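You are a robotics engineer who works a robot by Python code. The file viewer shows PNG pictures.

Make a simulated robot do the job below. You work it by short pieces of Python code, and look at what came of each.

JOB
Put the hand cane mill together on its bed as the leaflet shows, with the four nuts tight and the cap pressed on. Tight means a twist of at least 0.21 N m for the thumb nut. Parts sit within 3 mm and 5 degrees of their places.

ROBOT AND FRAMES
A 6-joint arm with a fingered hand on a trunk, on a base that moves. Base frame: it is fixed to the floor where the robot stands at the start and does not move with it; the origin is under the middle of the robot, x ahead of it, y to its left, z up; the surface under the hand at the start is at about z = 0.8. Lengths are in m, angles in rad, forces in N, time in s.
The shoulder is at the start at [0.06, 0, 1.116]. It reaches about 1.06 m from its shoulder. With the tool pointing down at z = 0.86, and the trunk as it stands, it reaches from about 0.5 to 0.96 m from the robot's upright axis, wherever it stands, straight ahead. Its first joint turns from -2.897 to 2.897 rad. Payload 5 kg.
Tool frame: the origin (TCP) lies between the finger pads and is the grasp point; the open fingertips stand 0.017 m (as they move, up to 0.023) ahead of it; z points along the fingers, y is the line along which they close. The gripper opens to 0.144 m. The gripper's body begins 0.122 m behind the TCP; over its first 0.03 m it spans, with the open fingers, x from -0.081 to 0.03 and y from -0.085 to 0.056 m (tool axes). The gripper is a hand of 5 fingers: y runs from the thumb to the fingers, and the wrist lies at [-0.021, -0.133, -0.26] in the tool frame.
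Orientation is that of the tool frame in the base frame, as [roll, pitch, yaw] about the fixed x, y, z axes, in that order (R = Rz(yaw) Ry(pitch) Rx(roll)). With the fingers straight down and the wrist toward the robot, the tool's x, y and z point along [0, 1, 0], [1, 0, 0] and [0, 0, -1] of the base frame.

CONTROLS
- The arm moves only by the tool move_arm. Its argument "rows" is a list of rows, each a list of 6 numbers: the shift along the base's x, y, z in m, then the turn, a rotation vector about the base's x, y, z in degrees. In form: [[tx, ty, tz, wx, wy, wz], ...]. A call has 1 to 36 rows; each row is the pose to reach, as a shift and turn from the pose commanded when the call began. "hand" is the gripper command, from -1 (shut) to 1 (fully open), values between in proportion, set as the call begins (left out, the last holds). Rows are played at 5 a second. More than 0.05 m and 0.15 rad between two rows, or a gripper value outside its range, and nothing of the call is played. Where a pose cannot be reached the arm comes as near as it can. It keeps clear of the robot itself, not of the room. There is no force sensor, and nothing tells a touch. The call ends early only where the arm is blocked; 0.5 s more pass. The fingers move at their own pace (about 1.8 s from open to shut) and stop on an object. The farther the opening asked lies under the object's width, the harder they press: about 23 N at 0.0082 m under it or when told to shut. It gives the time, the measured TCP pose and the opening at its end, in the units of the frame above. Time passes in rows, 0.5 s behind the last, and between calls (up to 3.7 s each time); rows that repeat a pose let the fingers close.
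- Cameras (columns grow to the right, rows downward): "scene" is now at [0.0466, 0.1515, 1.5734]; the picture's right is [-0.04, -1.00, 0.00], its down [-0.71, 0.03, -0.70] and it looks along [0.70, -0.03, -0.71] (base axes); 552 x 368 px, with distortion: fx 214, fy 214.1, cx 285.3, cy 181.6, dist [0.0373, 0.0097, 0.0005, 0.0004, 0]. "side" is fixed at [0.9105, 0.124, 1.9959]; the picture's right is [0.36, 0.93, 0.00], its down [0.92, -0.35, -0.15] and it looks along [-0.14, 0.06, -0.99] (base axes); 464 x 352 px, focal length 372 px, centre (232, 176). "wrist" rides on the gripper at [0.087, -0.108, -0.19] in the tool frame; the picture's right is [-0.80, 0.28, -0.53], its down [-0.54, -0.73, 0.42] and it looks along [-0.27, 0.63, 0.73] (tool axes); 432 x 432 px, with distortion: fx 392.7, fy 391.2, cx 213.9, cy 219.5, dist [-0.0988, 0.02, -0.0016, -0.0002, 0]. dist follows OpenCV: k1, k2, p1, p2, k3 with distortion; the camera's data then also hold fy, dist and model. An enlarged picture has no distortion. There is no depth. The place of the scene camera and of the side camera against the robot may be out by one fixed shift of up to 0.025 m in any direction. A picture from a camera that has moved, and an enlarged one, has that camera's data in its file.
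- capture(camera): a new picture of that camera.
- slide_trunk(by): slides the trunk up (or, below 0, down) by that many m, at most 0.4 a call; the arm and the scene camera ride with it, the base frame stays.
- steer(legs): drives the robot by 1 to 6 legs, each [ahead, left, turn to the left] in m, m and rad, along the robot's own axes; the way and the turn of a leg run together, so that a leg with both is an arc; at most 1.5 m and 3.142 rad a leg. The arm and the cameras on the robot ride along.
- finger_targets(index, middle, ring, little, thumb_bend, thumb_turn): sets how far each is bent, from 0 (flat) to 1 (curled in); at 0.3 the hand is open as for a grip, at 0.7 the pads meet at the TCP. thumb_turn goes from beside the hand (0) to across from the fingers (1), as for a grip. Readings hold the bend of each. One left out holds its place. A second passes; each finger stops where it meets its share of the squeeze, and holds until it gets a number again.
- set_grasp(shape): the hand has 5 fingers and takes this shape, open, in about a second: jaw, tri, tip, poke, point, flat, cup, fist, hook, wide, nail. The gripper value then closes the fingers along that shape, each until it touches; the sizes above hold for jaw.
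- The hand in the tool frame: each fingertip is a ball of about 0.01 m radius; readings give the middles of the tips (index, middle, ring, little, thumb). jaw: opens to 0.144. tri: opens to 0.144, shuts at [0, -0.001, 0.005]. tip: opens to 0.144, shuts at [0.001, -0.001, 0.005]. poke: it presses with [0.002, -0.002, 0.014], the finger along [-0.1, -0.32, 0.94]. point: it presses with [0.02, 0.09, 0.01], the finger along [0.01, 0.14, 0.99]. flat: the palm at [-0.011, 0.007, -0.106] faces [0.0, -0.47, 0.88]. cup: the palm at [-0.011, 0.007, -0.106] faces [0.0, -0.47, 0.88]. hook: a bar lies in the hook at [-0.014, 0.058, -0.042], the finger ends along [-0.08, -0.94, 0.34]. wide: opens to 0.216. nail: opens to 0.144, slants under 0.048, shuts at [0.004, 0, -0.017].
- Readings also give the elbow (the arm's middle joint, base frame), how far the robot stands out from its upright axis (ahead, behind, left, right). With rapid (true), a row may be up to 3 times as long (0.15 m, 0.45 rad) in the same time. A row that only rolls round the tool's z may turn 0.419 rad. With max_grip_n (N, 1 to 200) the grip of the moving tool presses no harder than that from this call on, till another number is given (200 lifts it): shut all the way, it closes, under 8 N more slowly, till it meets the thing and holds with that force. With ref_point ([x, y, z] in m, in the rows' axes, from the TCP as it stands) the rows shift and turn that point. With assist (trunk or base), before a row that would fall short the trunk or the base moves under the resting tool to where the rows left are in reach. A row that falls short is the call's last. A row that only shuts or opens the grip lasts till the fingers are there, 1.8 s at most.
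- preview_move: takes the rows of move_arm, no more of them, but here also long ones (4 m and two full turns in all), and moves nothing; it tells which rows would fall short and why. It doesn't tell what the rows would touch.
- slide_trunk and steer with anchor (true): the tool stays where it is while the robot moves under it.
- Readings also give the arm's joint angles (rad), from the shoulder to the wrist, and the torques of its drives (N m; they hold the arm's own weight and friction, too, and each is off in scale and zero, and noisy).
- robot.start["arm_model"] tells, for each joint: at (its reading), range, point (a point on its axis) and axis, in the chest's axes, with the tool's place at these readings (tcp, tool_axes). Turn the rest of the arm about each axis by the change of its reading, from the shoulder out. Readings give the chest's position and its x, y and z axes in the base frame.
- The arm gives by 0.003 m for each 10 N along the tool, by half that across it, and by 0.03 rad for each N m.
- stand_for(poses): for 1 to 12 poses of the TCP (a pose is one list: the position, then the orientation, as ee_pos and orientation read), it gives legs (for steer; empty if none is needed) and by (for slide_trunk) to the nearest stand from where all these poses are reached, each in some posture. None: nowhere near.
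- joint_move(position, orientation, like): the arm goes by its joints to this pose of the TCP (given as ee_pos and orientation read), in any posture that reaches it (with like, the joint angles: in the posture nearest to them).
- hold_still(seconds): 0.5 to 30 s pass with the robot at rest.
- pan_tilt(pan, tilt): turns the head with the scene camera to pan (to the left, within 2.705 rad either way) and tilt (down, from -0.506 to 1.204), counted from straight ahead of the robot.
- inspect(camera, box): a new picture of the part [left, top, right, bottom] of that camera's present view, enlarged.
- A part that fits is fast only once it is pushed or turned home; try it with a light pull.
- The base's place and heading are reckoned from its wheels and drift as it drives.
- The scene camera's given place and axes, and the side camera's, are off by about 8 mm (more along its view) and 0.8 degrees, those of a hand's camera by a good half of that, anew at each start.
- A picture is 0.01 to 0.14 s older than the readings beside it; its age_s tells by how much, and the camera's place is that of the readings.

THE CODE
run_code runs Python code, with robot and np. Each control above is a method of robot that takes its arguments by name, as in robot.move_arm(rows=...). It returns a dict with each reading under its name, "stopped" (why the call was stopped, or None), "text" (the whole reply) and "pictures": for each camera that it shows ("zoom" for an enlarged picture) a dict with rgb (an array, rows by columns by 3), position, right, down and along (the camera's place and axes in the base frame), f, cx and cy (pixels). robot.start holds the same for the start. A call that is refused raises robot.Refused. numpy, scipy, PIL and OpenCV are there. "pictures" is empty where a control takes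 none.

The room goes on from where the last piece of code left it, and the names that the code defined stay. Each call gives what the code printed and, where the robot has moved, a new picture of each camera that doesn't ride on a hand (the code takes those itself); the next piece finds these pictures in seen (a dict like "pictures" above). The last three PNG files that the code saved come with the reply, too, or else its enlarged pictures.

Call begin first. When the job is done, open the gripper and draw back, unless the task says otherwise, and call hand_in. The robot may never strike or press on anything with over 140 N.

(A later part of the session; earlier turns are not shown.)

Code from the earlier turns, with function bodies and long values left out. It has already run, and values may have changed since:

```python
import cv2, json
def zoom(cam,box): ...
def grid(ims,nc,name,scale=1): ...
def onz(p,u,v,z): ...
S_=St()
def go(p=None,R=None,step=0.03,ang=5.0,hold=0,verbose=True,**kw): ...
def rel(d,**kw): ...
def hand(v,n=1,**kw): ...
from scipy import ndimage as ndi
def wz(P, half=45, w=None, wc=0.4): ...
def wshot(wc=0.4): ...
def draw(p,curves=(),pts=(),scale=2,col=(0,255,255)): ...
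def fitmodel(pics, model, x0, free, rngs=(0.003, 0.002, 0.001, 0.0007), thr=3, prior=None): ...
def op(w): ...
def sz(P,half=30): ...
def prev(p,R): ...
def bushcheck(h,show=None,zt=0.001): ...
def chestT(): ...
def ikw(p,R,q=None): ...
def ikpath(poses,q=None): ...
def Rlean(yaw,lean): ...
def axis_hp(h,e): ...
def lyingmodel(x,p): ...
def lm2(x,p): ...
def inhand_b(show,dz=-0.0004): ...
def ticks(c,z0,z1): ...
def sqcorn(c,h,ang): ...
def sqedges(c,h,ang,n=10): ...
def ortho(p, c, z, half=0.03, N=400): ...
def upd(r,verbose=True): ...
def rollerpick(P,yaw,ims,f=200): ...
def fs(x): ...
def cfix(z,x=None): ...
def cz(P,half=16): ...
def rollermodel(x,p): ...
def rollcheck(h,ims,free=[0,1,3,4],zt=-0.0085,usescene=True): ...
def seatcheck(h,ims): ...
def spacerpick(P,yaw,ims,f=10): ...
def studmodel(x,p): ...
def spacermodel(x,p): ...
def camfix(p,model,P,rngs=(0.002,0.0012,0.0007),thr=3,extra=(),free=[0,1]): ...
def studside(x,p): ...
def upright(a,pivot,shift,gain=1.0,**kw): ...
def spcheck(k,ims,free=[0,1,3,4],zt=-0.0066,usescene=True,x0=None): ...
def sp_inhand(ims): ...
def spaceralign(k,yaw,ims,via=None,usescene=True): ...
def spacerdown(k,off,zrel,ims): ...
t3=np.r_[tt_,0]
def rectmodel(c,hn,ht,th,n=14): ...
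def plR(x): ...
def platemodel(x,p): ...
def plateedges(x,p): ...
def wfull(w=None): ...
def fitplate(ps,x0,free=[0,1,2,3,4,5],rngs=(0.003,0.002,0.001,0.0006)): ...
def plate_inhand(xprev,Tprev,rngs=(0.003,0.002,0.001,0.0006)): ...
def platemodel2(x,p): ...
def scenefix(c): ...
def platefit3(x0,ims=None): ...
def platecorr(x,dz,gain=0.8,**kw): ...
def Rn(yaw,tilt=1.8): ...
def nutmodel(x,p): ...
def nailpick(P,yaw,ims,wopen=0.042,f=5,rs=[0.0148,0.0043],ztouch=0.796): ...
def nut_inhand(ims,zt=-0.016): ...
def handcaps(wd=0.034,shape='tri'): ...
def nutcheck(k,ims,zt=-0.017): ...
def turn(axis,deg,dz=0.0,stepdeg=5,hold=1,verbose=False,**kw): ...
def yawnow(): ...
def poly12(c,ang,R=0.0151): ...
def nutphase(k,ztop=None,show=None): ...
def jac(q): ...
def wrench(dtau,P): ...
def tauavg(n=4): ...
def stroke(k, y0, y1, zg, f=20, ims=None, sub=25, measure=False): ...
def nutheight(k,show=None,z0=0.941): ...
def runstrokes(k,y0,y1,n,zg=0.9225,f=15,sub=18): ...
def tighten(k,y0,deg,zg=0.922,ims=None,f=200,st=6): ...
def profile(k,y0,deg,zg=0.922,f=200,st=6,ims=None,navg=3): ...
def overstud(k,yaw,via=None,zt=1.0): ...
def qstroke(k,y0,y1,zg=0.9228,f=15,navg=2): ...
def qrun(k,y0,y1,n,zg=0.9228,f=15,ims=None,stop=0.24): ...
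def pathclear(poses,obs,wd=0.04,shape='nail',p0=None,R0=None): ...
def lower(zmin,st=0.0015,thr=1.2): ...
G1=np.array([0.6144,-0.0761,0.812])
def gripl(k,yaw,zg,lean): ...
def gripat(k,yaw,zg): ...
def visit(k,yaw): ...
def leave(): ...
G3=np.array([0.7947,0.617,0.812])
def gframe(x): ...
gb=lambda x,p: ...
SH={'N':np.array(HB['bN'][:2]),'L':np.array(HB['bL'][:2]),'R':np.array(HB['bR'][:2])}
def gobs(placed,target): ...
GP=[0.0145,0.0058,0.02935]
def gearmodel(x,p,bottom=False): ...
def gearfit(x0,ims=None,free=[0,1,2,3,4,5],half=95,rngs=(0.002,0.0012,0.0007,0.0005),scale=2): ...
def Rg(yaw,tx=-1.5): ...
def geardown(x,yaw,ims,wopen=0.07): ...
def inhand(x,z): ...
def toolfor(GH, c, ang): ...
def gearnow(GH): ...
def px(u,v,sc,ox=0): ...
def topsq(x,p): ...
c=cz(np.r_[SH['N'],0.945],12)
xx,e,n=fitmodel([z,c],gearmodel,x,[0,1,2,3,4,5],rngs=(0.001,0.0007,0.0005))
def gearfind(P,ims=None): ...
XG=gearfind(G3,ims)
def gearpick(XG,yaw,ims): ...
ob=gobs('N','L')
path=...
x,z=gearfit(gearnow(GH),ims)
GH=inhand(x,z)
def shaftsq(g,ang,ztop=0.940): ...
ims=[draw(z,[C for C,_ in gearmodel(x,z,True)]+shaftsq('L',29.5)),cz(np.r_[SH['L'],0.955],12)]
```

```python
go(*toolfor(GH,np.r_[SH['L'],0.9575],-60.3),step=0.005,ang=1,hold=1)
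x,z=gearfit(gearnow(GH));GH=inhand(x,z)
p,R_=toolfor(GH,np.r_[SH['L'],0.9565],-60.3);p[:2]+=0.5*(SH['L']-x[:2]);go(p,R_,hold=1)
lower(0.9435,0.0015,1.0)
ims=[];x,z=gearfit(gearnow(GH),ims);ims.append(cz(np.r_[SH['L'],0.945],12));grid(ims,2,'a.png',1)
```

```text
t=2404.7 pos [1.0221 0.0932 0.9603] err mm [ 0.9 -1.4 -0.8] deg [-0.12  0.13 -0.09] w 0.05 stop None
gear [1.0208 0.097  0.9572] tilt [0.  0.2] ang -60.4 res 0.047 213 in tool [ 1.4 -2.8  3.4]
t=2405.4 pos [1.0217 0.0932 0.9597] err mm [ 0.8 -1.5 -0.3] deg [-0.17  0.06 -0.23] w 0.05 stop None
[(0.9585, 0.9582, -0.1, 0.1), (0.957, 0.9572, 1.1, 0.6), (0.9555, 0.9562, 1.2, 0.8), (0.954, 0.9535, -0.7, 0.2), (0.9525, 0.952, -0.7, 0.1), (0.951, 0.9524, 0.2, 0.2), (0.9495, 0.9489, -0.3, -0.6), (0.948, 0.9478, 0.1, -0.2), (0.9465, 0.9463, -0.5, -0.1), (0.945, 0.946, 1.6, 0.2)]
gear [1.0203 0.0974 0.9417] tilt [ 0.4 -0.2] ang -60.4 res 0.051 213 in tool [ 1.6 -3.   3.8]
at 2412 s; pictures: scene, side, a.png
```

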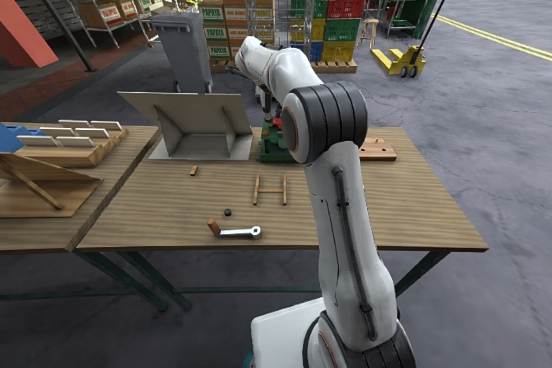

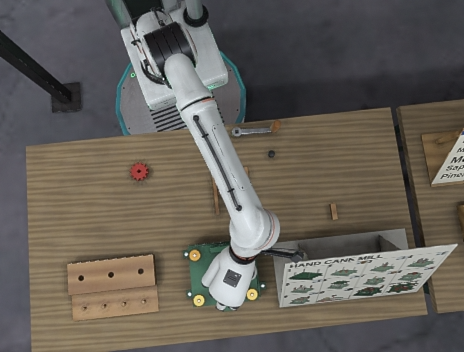

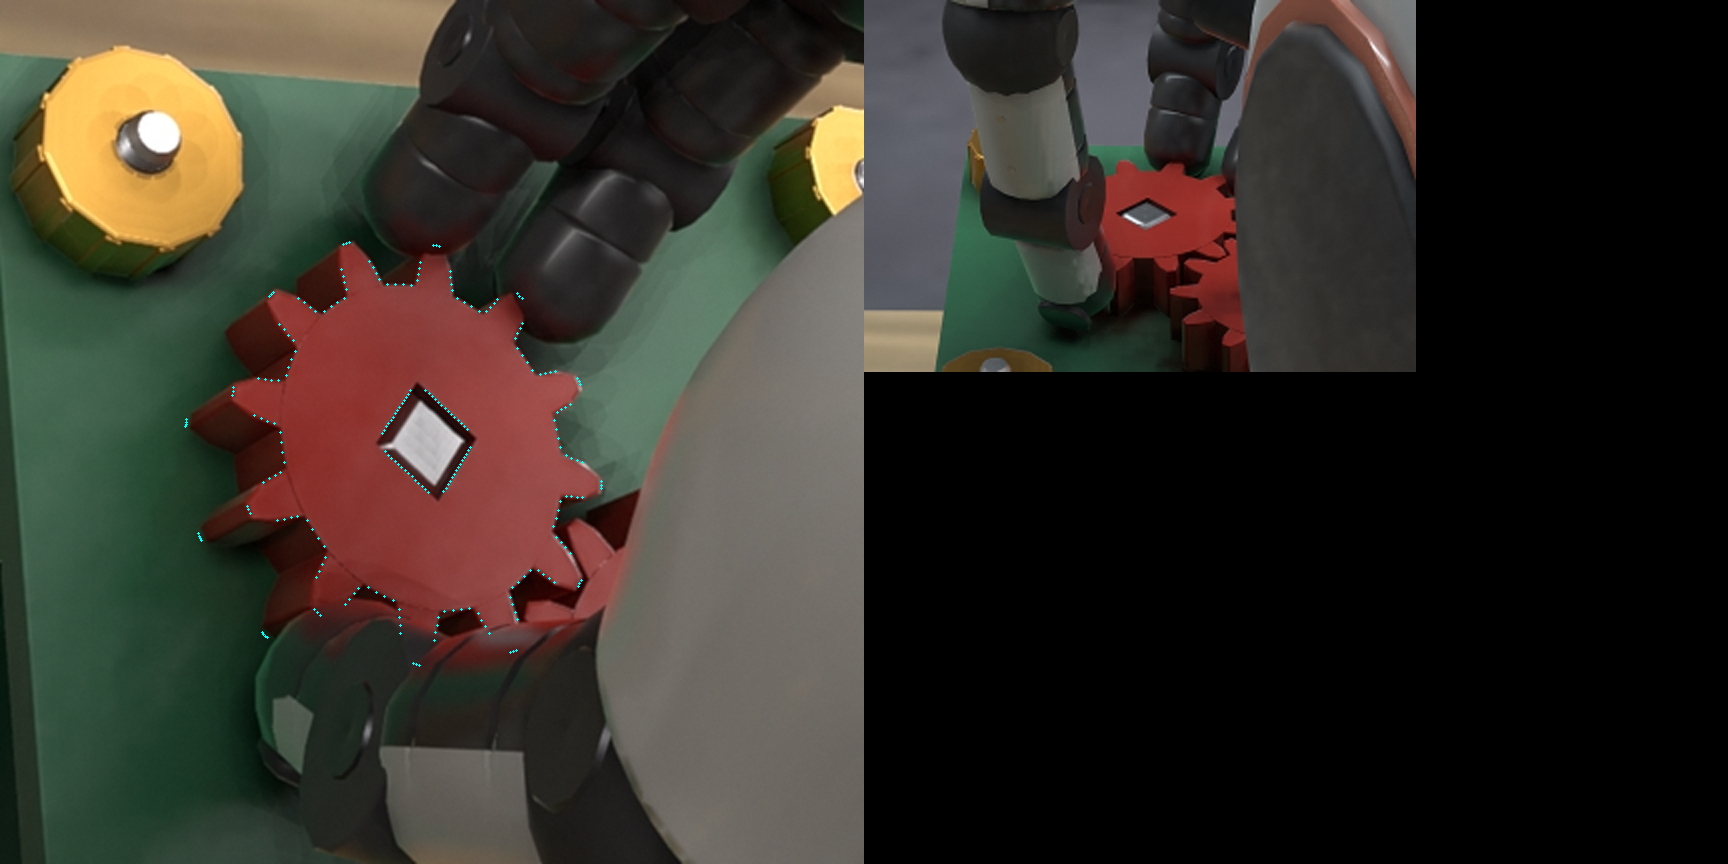

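```python
hand(op(0.06),n=3,verbose=False);rel([0,0,0.02],step=0.005,hold=1,verbose=False)
x,z=gearfit(np.r_[SH['L'],0.941,0,0,np.radians(-60.3),GP])
go(np.r_[S_.p[:2],1.015],step=0.012,hand=op(0.07),verbose=False)
path=[([0.84,0.06,1.03],Rg(-30)),([0.72,-0.03,1.0],Rg(30)),(np.r_[G1[:2],0.89],Rg(30))];ikpath(path)
for p,R_ in path: go(p,R_,hold=1,verbose=False)
ims=[];XG=gearfind(G1,ims);s_=sz(np.r_[1.0,0.06,0.94],30);grid(ims+[draw(s_)],2,'a.png',1)
```

```text
gear [1.0207 0.0975 0.942 ] tilt [0.2 0. ] ang -60.2 res 0.042 213 in tool [ 1.1 -3.4 23. ]
[0.84 0.06 1.03] q [ 0.03 -0.05  0.    1.77 -0.67  0.99  0.41] err 0.0000 min|q6| 0.99
[ 0.72 -0.03  1.  ] q [ 0.63 -0.1   0.    1.9   0.31  1.33 -1.76] err 0.0000 min|q6| 0.84
[ 0.6144 -0.0761  0.89  ] q [ 0.9  -0.13  0.    2.21  0.41  1.29 -2.16] err 0.0000 min|q6| 1.29
hole 612.098388671875 -78.91593170166016 11.708983421325684 11.682182312011719 31.499977111816406
gear [ 0.6121 -0.0789  0.8137] tilt [0. 0.] ang 31.8 res 0.090 222 in tool [-0.3 -5.3 76.7]
at 2425 s; pictures: scene, side, a.png
```

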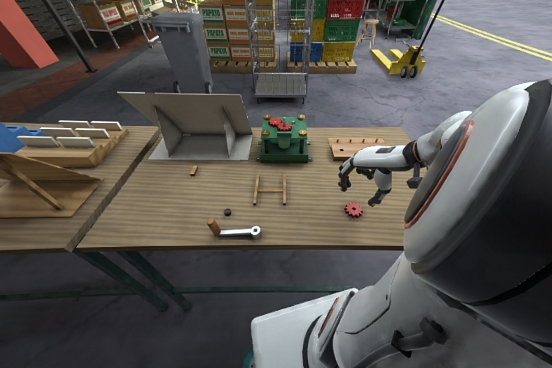

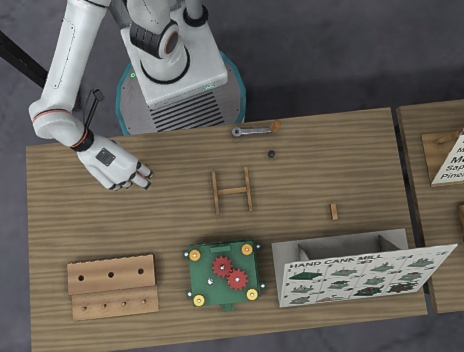

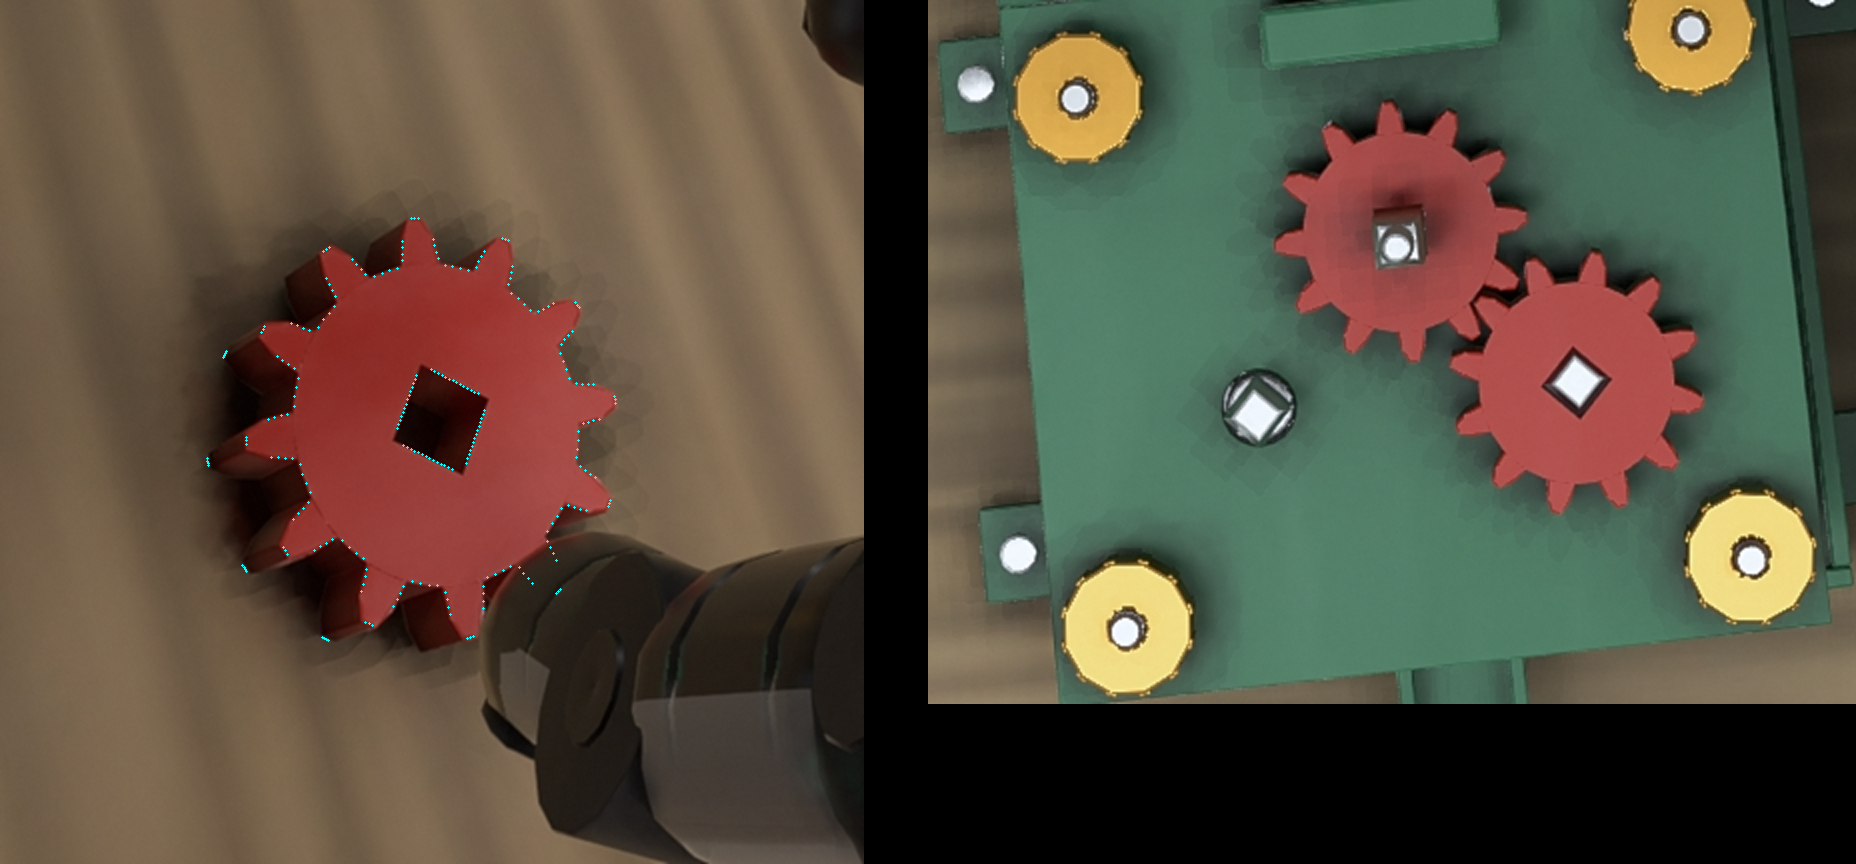

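```python
s2=sz(np.r_[SH['R'],0.94],14)
xR,e,n=fitmodel([s2],topsq,np.r_[SH['R'],0.940,np.radians(30),0.0037],[0,1,3,4],rngs=(0.001,0.0007,0.0005));print(xR,np.degrees(xR[3]),e)
for g,a in (('N',-15),('L',30)):
    xx,e,n=fitmodel([s_],gearmodel,np.r_[SH[g],0.941,0,0,np.radians(a),GP],[0,1,5],rngs=(0.001,0.0007,0.0005));print(g,xx[:2],np.degrees(xx[5]),e)
ims=[];GH=gearpick(XG,16.8,ims);grid(ims,2,'a.png',1)
```

```text
[1.0014 0.0248 0.94   0.5161 0.0039] 29.571067684322255 0.04779666588306834
N [0.9747 0.0707] -14.813613773684093 0.11058712739252521
L [1.021  0.0963] 29.68318590750286 0.09409249583087123
gear [ 0.6125 -0.0785  0.8137] tilt [0. 0.] ang 31.8 res 0.106 223 in tool [ 1.3 -1.  26.9]
t=2427.9 pos [ 0.6136 -0.0793  0.8216] err mm [ 0.2 -1.1 -0.4] deg [ 0.03  0.1  -0.17] w 0.0681 stop None
gear [ 0.6114 -0.077   0.8137] tilt [0. 0.] ang 31.8 res 0.046 229 in tool [ 2.5 -2.   8.3]
[(0.821, 0.8216, 0.0, 0.2), (0.82, 0.8194, 0.5, 0.4), (0.819, 0.8187, 0.8, -0.0), (0.818, 0.8183, -0.2, 0.5), (0.817, 0.8192, 0.9, 0.7), (0.816, 0.8189, 2.0, 1.3)]
t=2433.8 pos [ 0.6137 -0.0793  0.819 ] err mm [ 0.3 -1.1  2.4] deg [ 0.05  0.23 -0.12] w 0.0482 stop None
gear [ 0.6092 -0.0778  0.8145] tilt [-0.1 -0. ] ang 33.6 res 0.035 209 in tool [ 2.4 -3.9  2.9]
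t=2435.6 pos [ 0.6139 -0.0797  0.8378] err mm [ 0.5 -1.5  1.2] deg [ 0.05  0.05 -0.29] w 0.0467 stop None
gear [ 0.6099 -0.0779  0.8336] tilt [0.2 0.1] ang 33.8 res 0.043 197 in tool [ 2.2 -3.4  3.6]
[[0.0118, 0.0323, 0.006], [-0.0118, 0.0311, 0.0061], [-0.0356, -0.0061, -0.0933], [-0.0531, -0.0084, -0.1], [-0.0003, -0.0386, 0.0043]]
at 2436 s; pictures: scene, side, a.png
```

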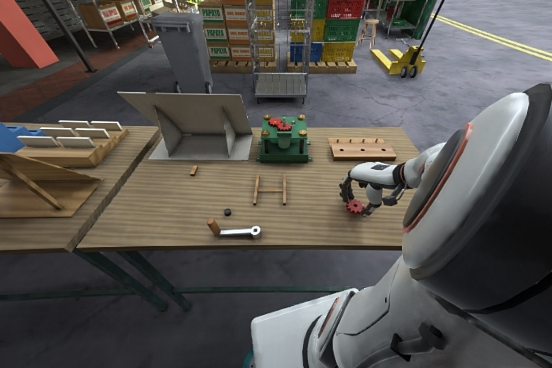

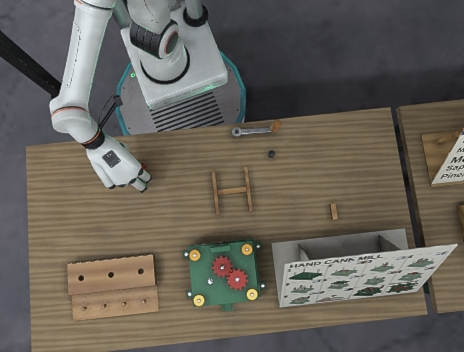

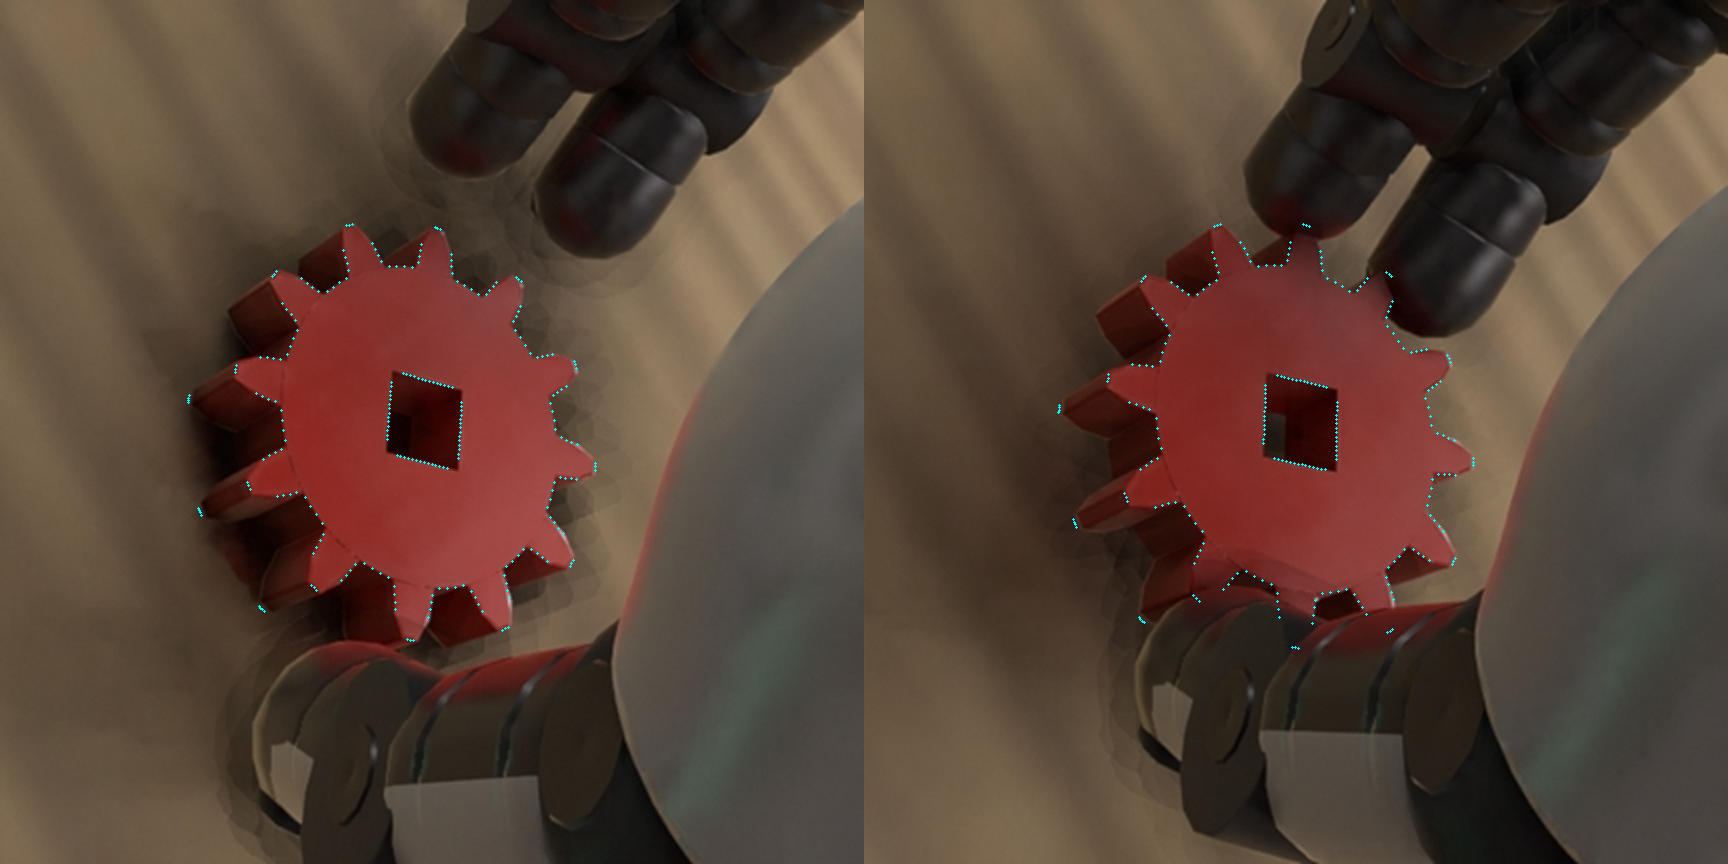

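```python
SH['R']=np.array([1.001,0.0248])
go(np.r_[S_.p[:2],0.90],step=0.012,verbose=False)
ob=gobs('NL','R');A=29.6
path=[([0.72,-0.05,1.0],S_.R),toolfor(GH,np.r_[SH['R']-t3*0.02,1.0],A),toolfor(GH,np.r_[SH['R'],0.99],A),toolfor(GH,np.r_[SH['R'],0.972],A),toolfor(GH,np.r_[SH['R'],0.941],A)]
ikpath(path);pathclear(path,ob,0.062,'tri')
for p,R_ in path[:3]: go(p,R_,step=0.02,verbose=False)
go(*path[3],step=0.008,hold=1)
x,z=gearfit(gearnow(GH));GH=inhand(x,z)
go(*toolfor(GH,np.r_[SH['R'],0.958],A),step=0.005,ang=1,hold=1)
x,z=gearfit(gearnow(GH));GH=inhand(x,z);c=cz(np.r_[SH['R'],0.95],12)
grid([draw(q,[C for C,_ in gearmodel(x,q,True)]+shaftsq('R',A)) for q in (z,c)],2,'a.png',0.9)
```

```text
Traceback (most recent call last):
  File "code155", line 4, in <module>
    path=[([0.72,-0.05,1.0],S_.R),toolfor(GH,np.r_[SH['R']-t3*0.02,1.0],A),toolfor(GH,np.r_[SH['R'],0.99],A),toolfor(GH,np.r_[SH['R'],0.972],A),toolfor(GH,np.r_[SH['R'],0.941],A)]
                                                   ~~~~~~~^~~~~~~~
ValueError: operands could not be broadcast together with shapes (2,) (3,)
at 2437 s; pictures: scene, side
```

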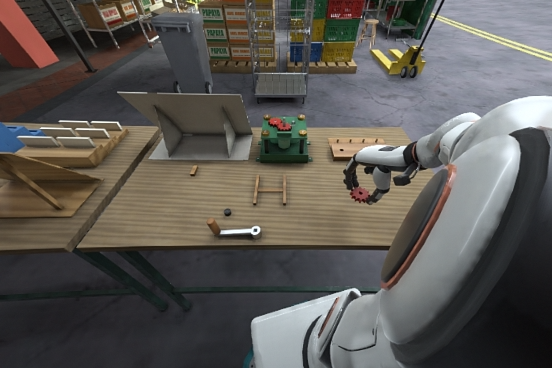

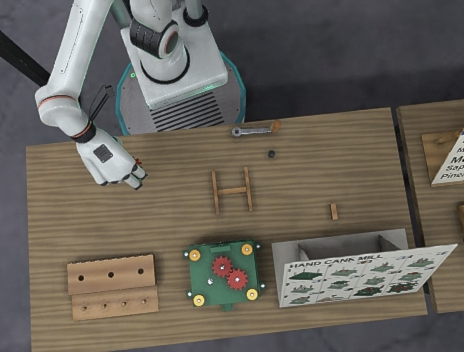

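```python
path=[([0.72,-0.05,1.0],S_.R),toolfor(GH,np.r_[SH['R']-t3[:2]*0.02,1.0],A),toolfor(GH,np.r_[SH['R'],0.99],A),toolfor(GH,np.r_[SH['R'],0.972],A),toolfor(GH,np.r_[SH['R'],0.941],A)]
ikpath(path);pathclear(path,ob,0.062,'tri')
for p,R_ in path[:3]: go(p,R_,step=0.02,verbose=False)
go(*path[3],step=0.008,hold=1)
x,z=gearfit(gearnow(GH));GH=inhand(x,z)
go(*toolfor(GH,np.r_[SH['R'],0.958],A),step=0.005,ang=1,hold=1)
x,z=gearfit(gearnow(GH));GH=inhand(x,z);c=cz(np.r_[SH['R'],0.95],12)
grid([draw(q,[C for C,_ in gearmodel(x,q,True)]+shaftsq('R',A)) for q in (z,c)],2,'a.png',0.9)
```

```text
[ 0.72 -0.05  1.  ] q [ 0.64 -0.15  0.    1.95  0.31  1.17 -1.51] err 0.0000 min|q6| 1.14
[0.9995 0.004  1.0037] q [ 0.28  0.5   0.    1.13  0.09  1.09 -0.93] err 0.0000 min|q6| 1.03
[1.0047 0.0233 0.9937] q [ 0.25  0.5   0.    1.16  0.09  1.05 -0.89] err 0.0000 min|q6| 1.05
[1.0047 0.0233 0.9757] q [ 0.25  0.5   0.    1.2   0.12  1.   -0.9 ] err 0.0000 min|q6| 1.00
[1.0047 0.0233 0.9447] q [ 0.25  0.51  0.    1.26  0.17  0.92 -0.91] err 0.0000 min|q6| 0.92
[ 0.72 -0.05  1.  ] clear 134.3 mm NR [-0.013  0.06  -0.004]
[1.    0.004 1.004] clear 44.9 mm NR [0.012 0.041 0.005]
[1.005 0.023 0.994] clear 43.4 mm pin [ 0.    -0.042  0.004]
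[1.005 0.023 0.976] clear 28.9 mm FR [-0.012  0.041  0.005]
[1.005 0.023 0.945] clear 15.0 mm NR [ 0.001 -0.047 -0.009]
t=2445.7 pos [1.0046 0.0227 0.975 ] err mm [-0.1 -0.6 -0.7] deg [-0.03  0.25  0.3 ] w 0.0466 stop None
gear [1.0009 0.0245 0.972 ] tilt [0.2 0. ] ang 30.1 res 0.057 208 in tool [ 2.6 -3.6  3.5]
t=2446.7 pos [1.0063 0.0238 0.9618] err mm [1.4 0.8 0.2] deg [0.01 0.33 0.13] w 0.0466 stop None
gear [1.0009 0.0249 0.958 ] tilt [-0.   0.1] ang 29.7 res 0.045 208 in tool [ 2.6 -3.5  3.5]
at 2447 s; pictures: scene, side, a.png
```

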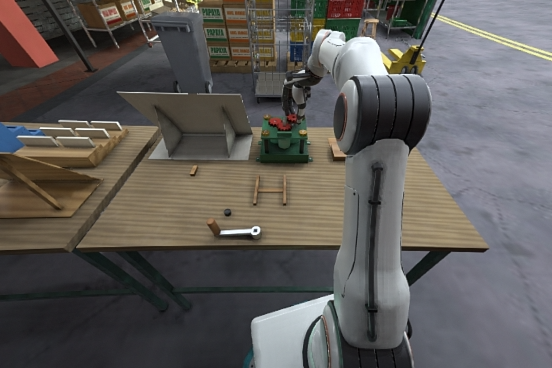

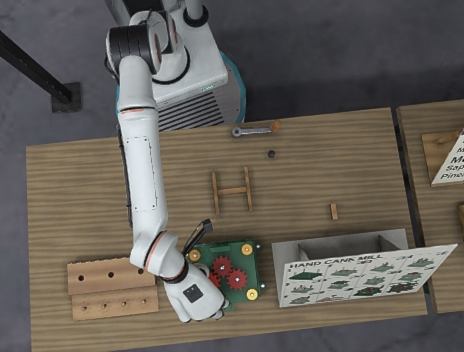

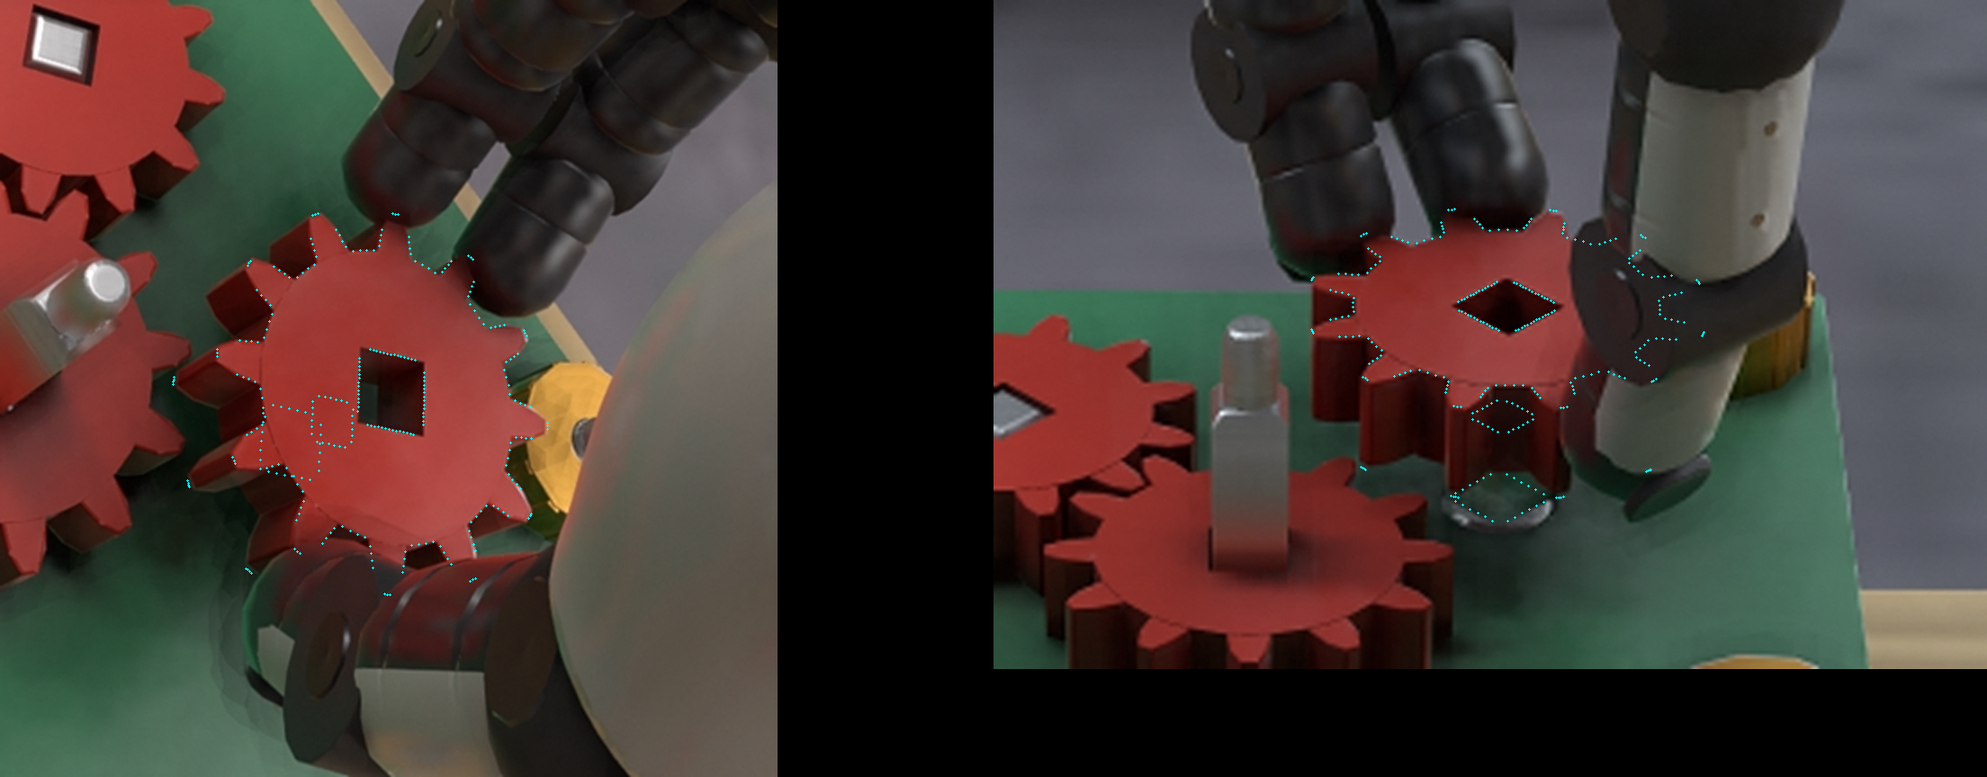

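```python
lower(0.9435,0.0015,1.2)
ims=[];x,z=gearfit(gearnow(GH),ims);ims.append(draw(cz(np.r_[SH['R'],0.945],12)));grid(ims,2,'a.png',0.9)
```

```text
[(0.9601, 0.9602, 0.4, 0.0), (0.9586, 0.9602, 0.5, 0.3), (0.9571, 0.9583, 0.7, 0.3), (0.9556, 0.9584, 1.4, 0.3), (0.9541, 0.9547, -0.3, 0.2), (0.9526, 0.9543, 0.6, -0.4), (0.9511, 0.9526, 0.0, -0.2), (0.9496, 0.9506, 0.2, 0.0), (0.9481, 0.9485, 1.2, -0.6), (0.9466, 0.9477, 1.1, 0.5), (0.9451, 0.9463, 2.8, 1.2)]
gear [1.0007 0.0256 0.9418] tilt [2.2 0.7] ang 30.8 res 0.067 199 in tool [ 3.8 -4.1  4.1]
at 2454 s; pictures: scene, side, a.png
```

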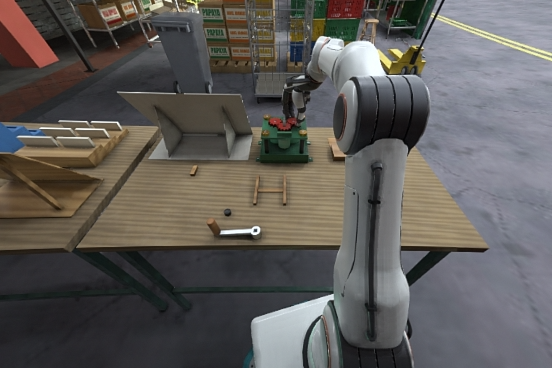

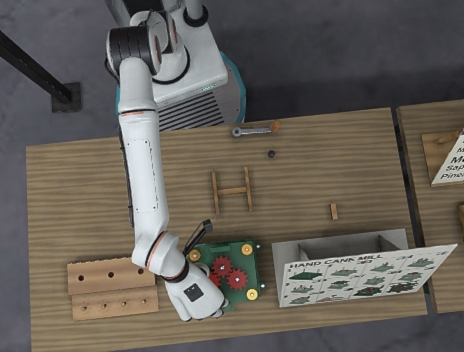

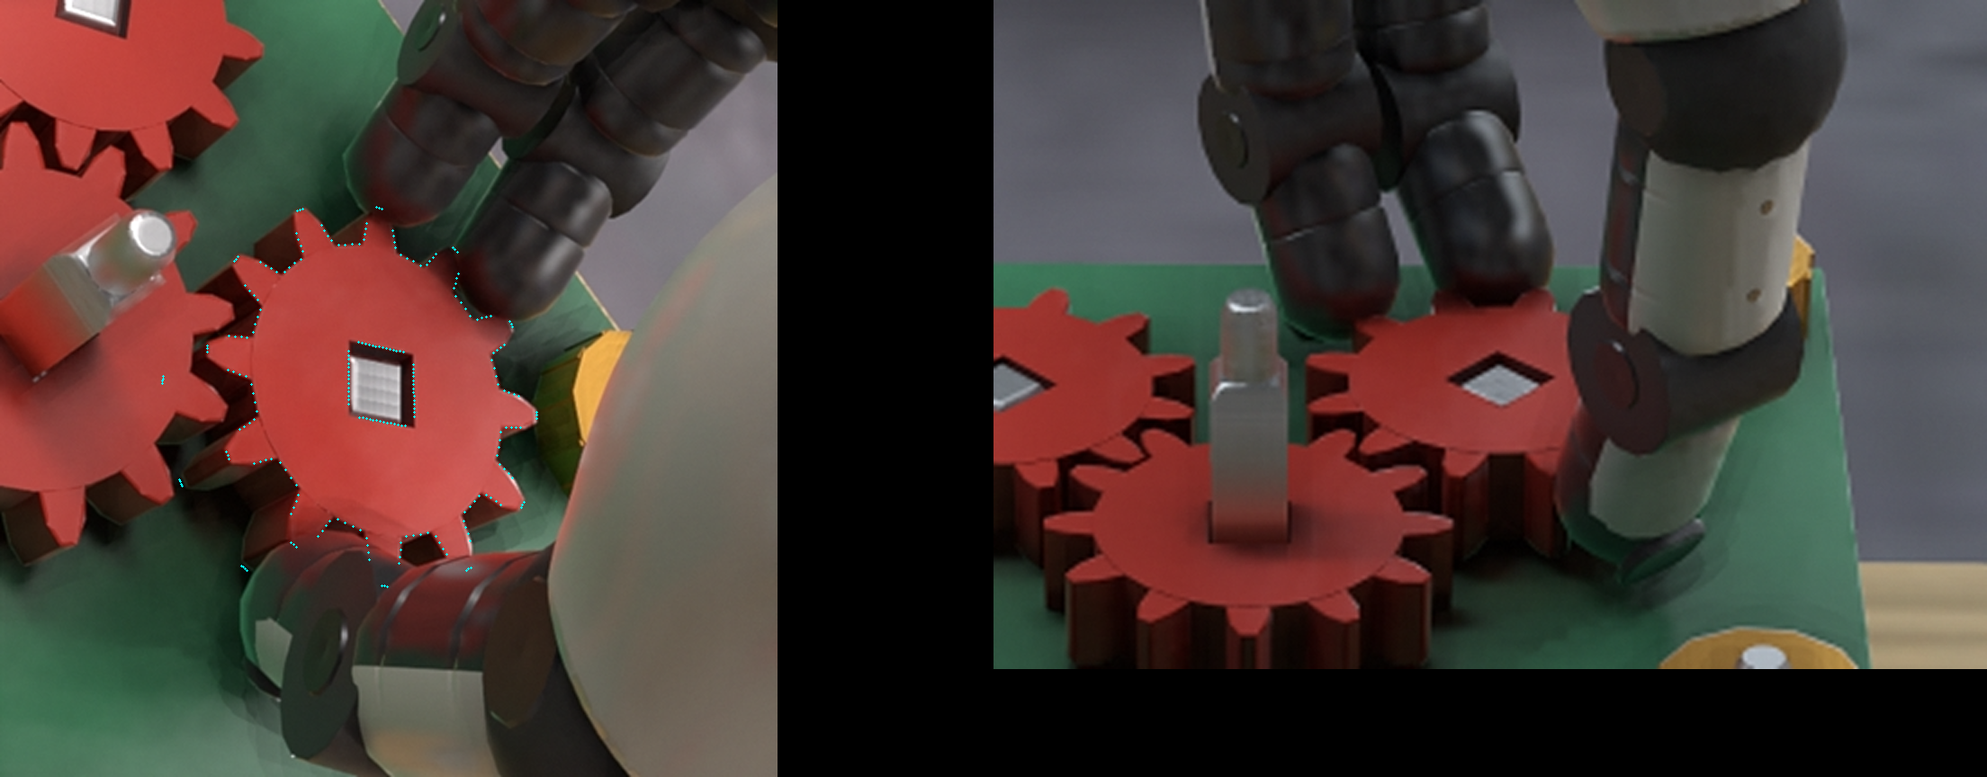

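```python
hand(op(0.06),n=3,verbose=False);rel([0,0,0.02],step=0.005,hold=1,verbose=False)
go(np.r_[S_.p[:2],1.015],step=0.012,hand=op(0.07),verbose=False)
go([0.80,-0.05,1.03],Rg(15),hold=1,verbose=False)
s_=sz(np.r_[1.0,0.06,0.94],30);c=cz(np.r_[1.0,0.065,0.945],14)
for g,a in (('N',-15),('L',30),('R',30)):
    xx,e,n=fitmodel([s_,c],gearmodel,np.r_[SH[g],0.941,0,0,np.radians(a),GP],[0,1,2,3,4,5],rngs=(0.001,0.0007,0.0005));print(g,np.round(xx[:3],4),np.round(np.degrees(xx[3:6]),1),e)
grid([draw(s_),draw(c)],2,'a.png',0.9)
L1=zoom('side',[276,268,366,312]);L2=zoom('side',[340,262,430,306]);L3=zoom('side',[276,240,460,312])
grid([draw(L1,scale=2),draw(L2,scale=2)],2,'b.png',1);grid([draw(L3,scale=3)],1,'c.png',1)
```

```text
N [0.9748 0.0706 0.9397] [ -0.4   0.2 -14.8] 0.10216022328482197
L [1.0212 0.0963 0.9396] [-0.3  0.2 29.7] 0.10653980713100154
R [1.0022 0.0242 0.9397] [-0.   0.3 31.1] 0.09474116598223915
at 2461 s; pictures: scene, side, a.png, b.png, c.png
```

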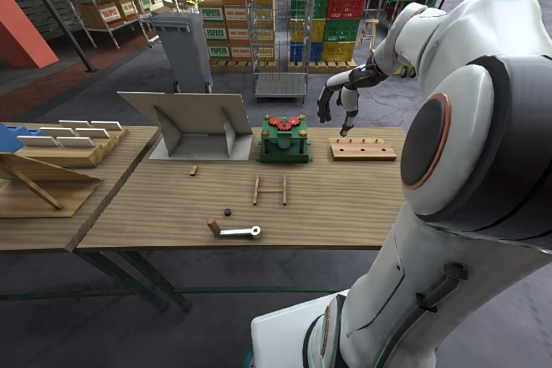

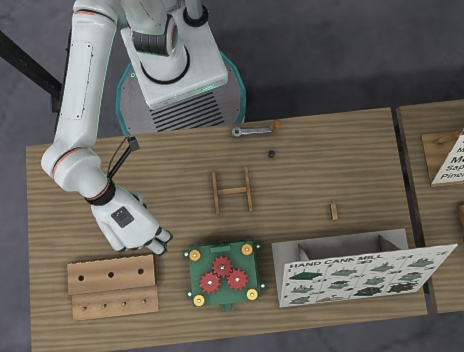

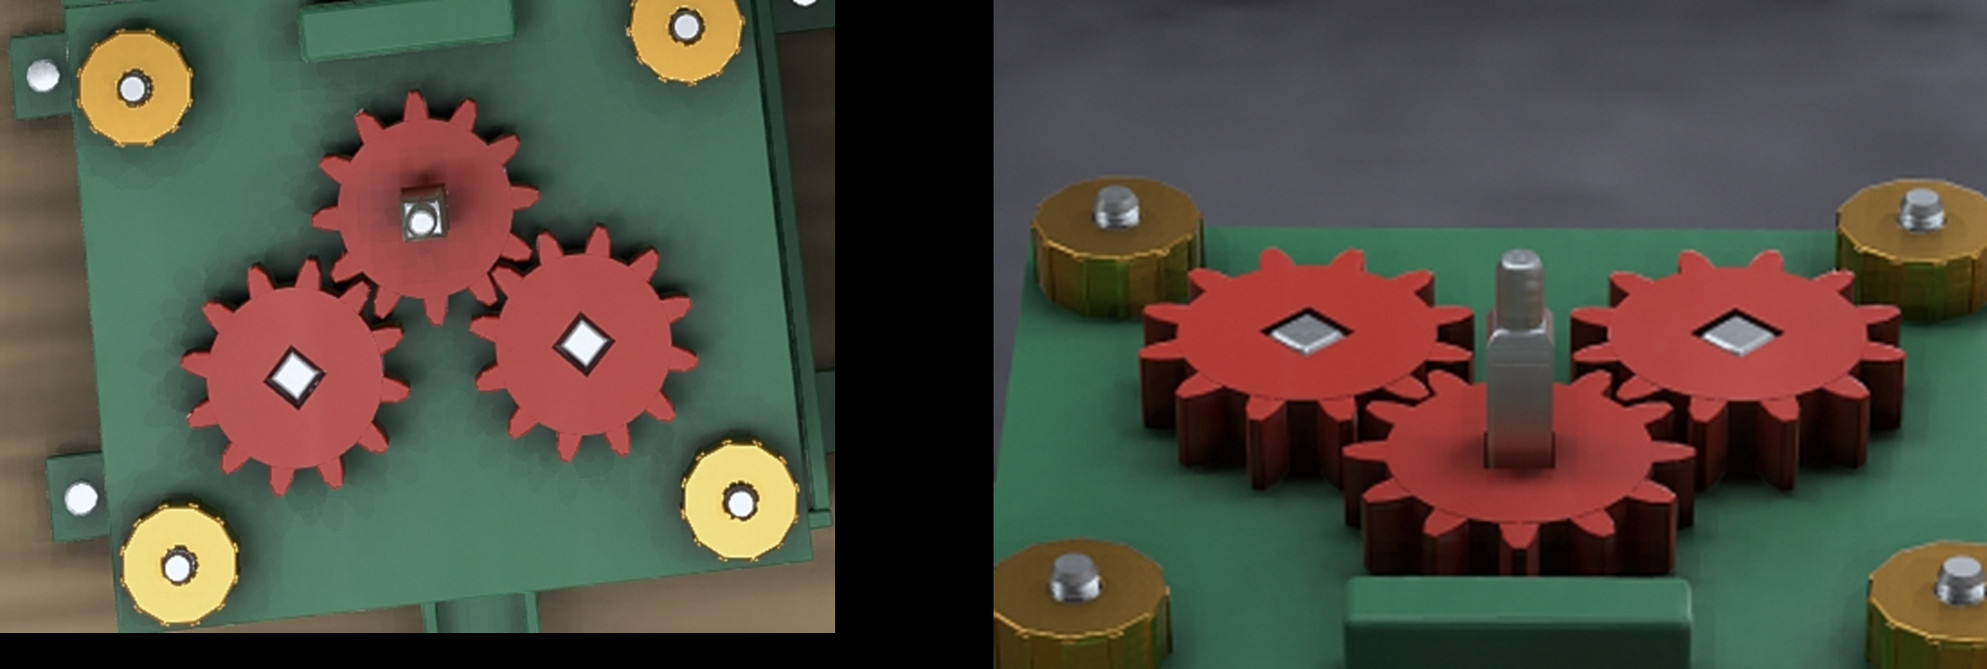

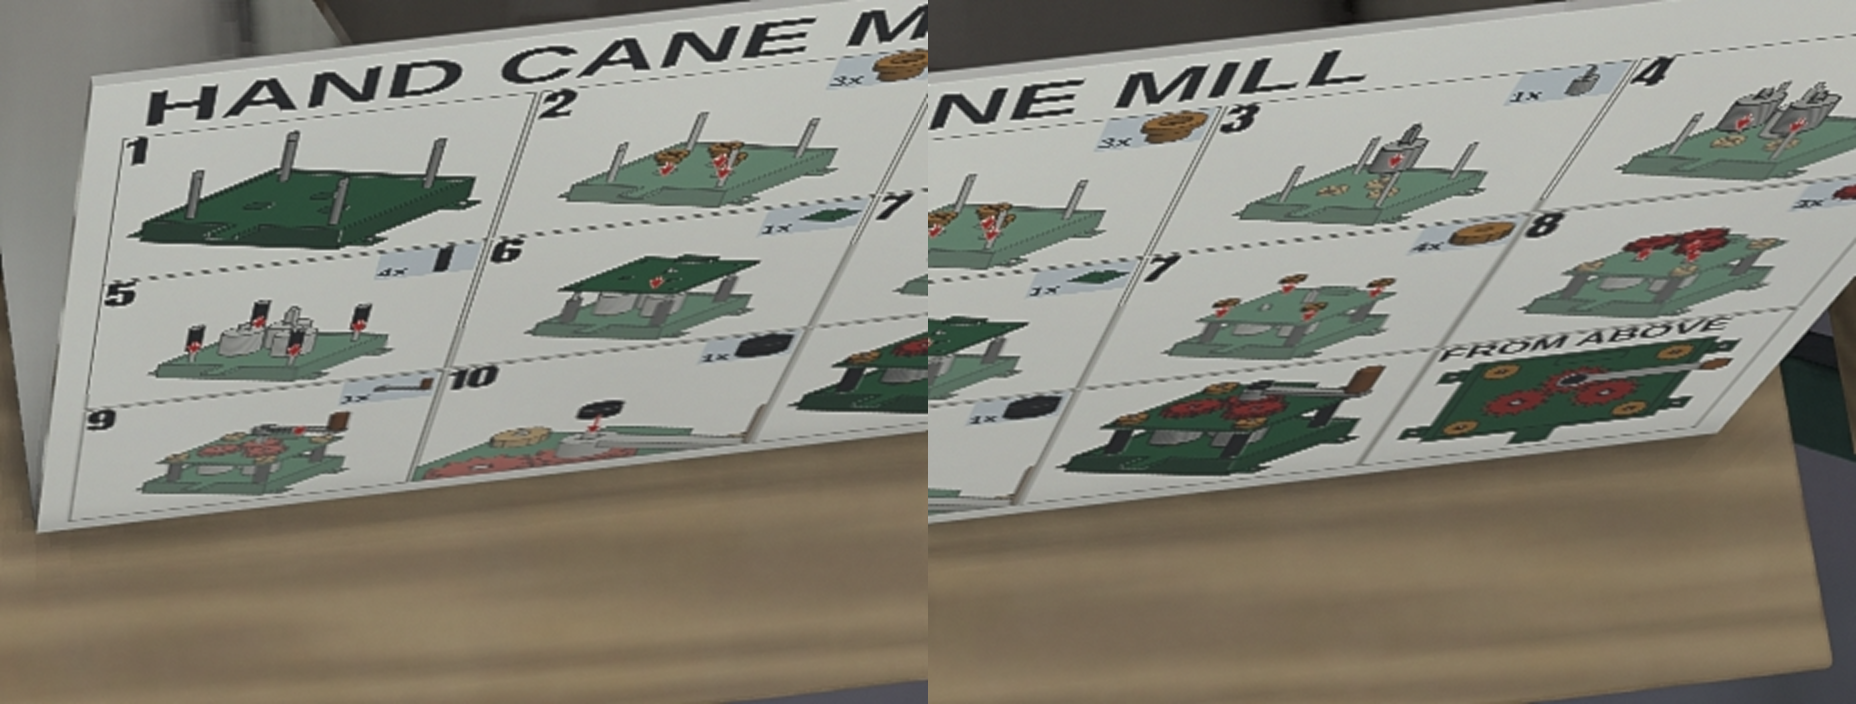

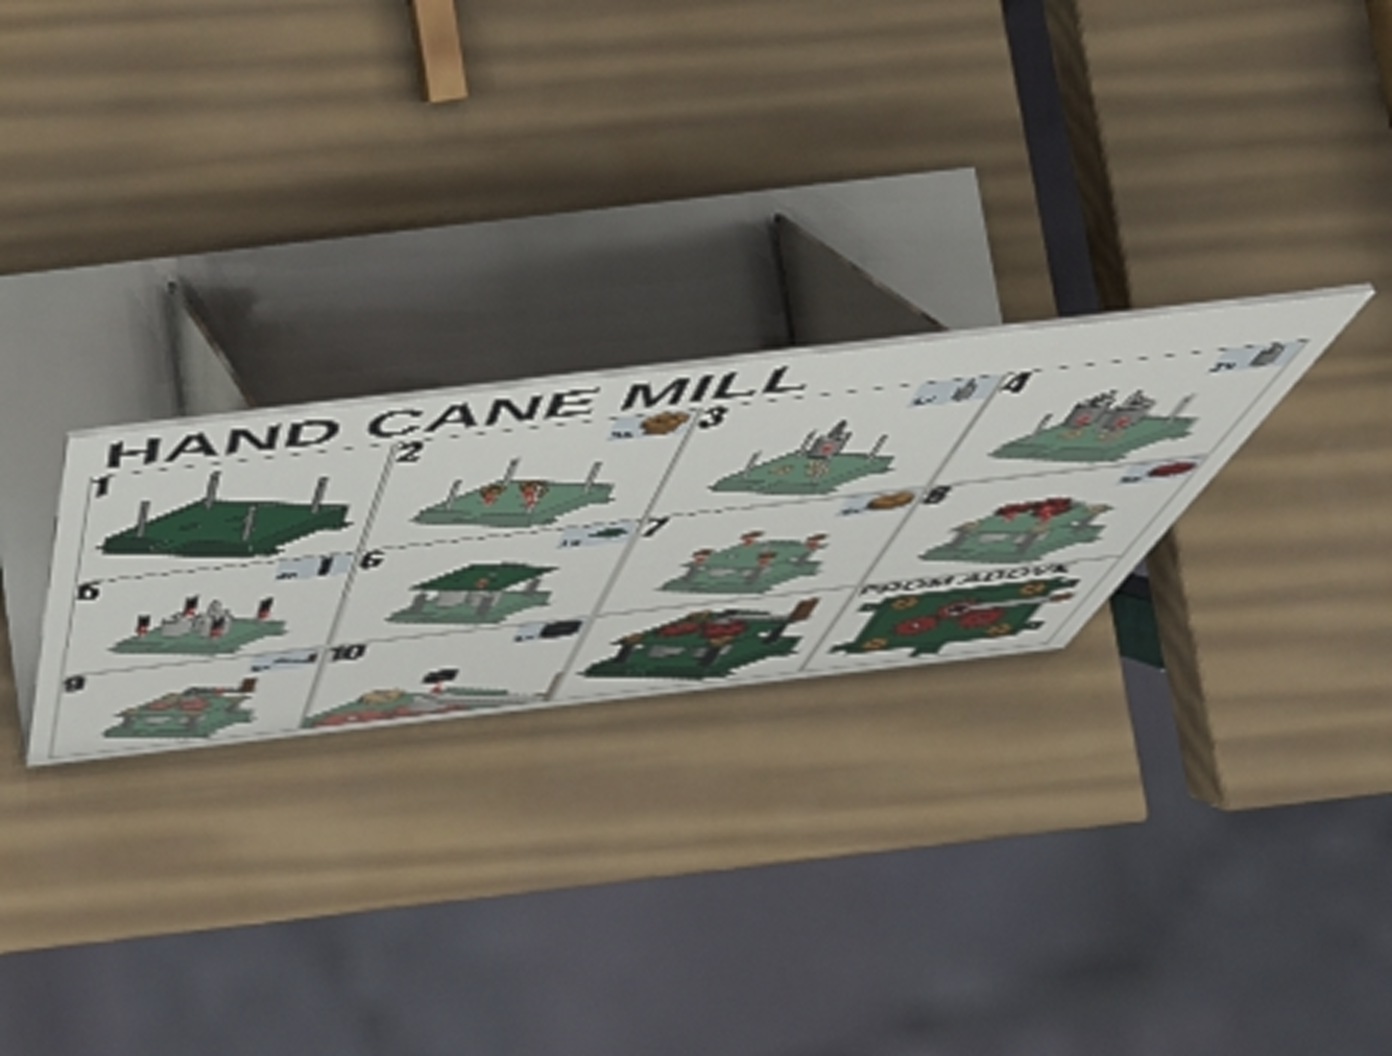

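```python
CK=np.array([0.624,0.317,0.83])
s_=sz(CK,26);c=cz(CK,26);grid([draw(s_),draw(c)],2,'a.png',0.9)
CAP=np.array([0.7118,0.3361,0.813]);s2=sz(CAP,8);c2=cz(CAP,7);grid([s2,c2],2,'b.png',1.5)
```

```text
at 2461 s; pictures: a.png, b.png
```

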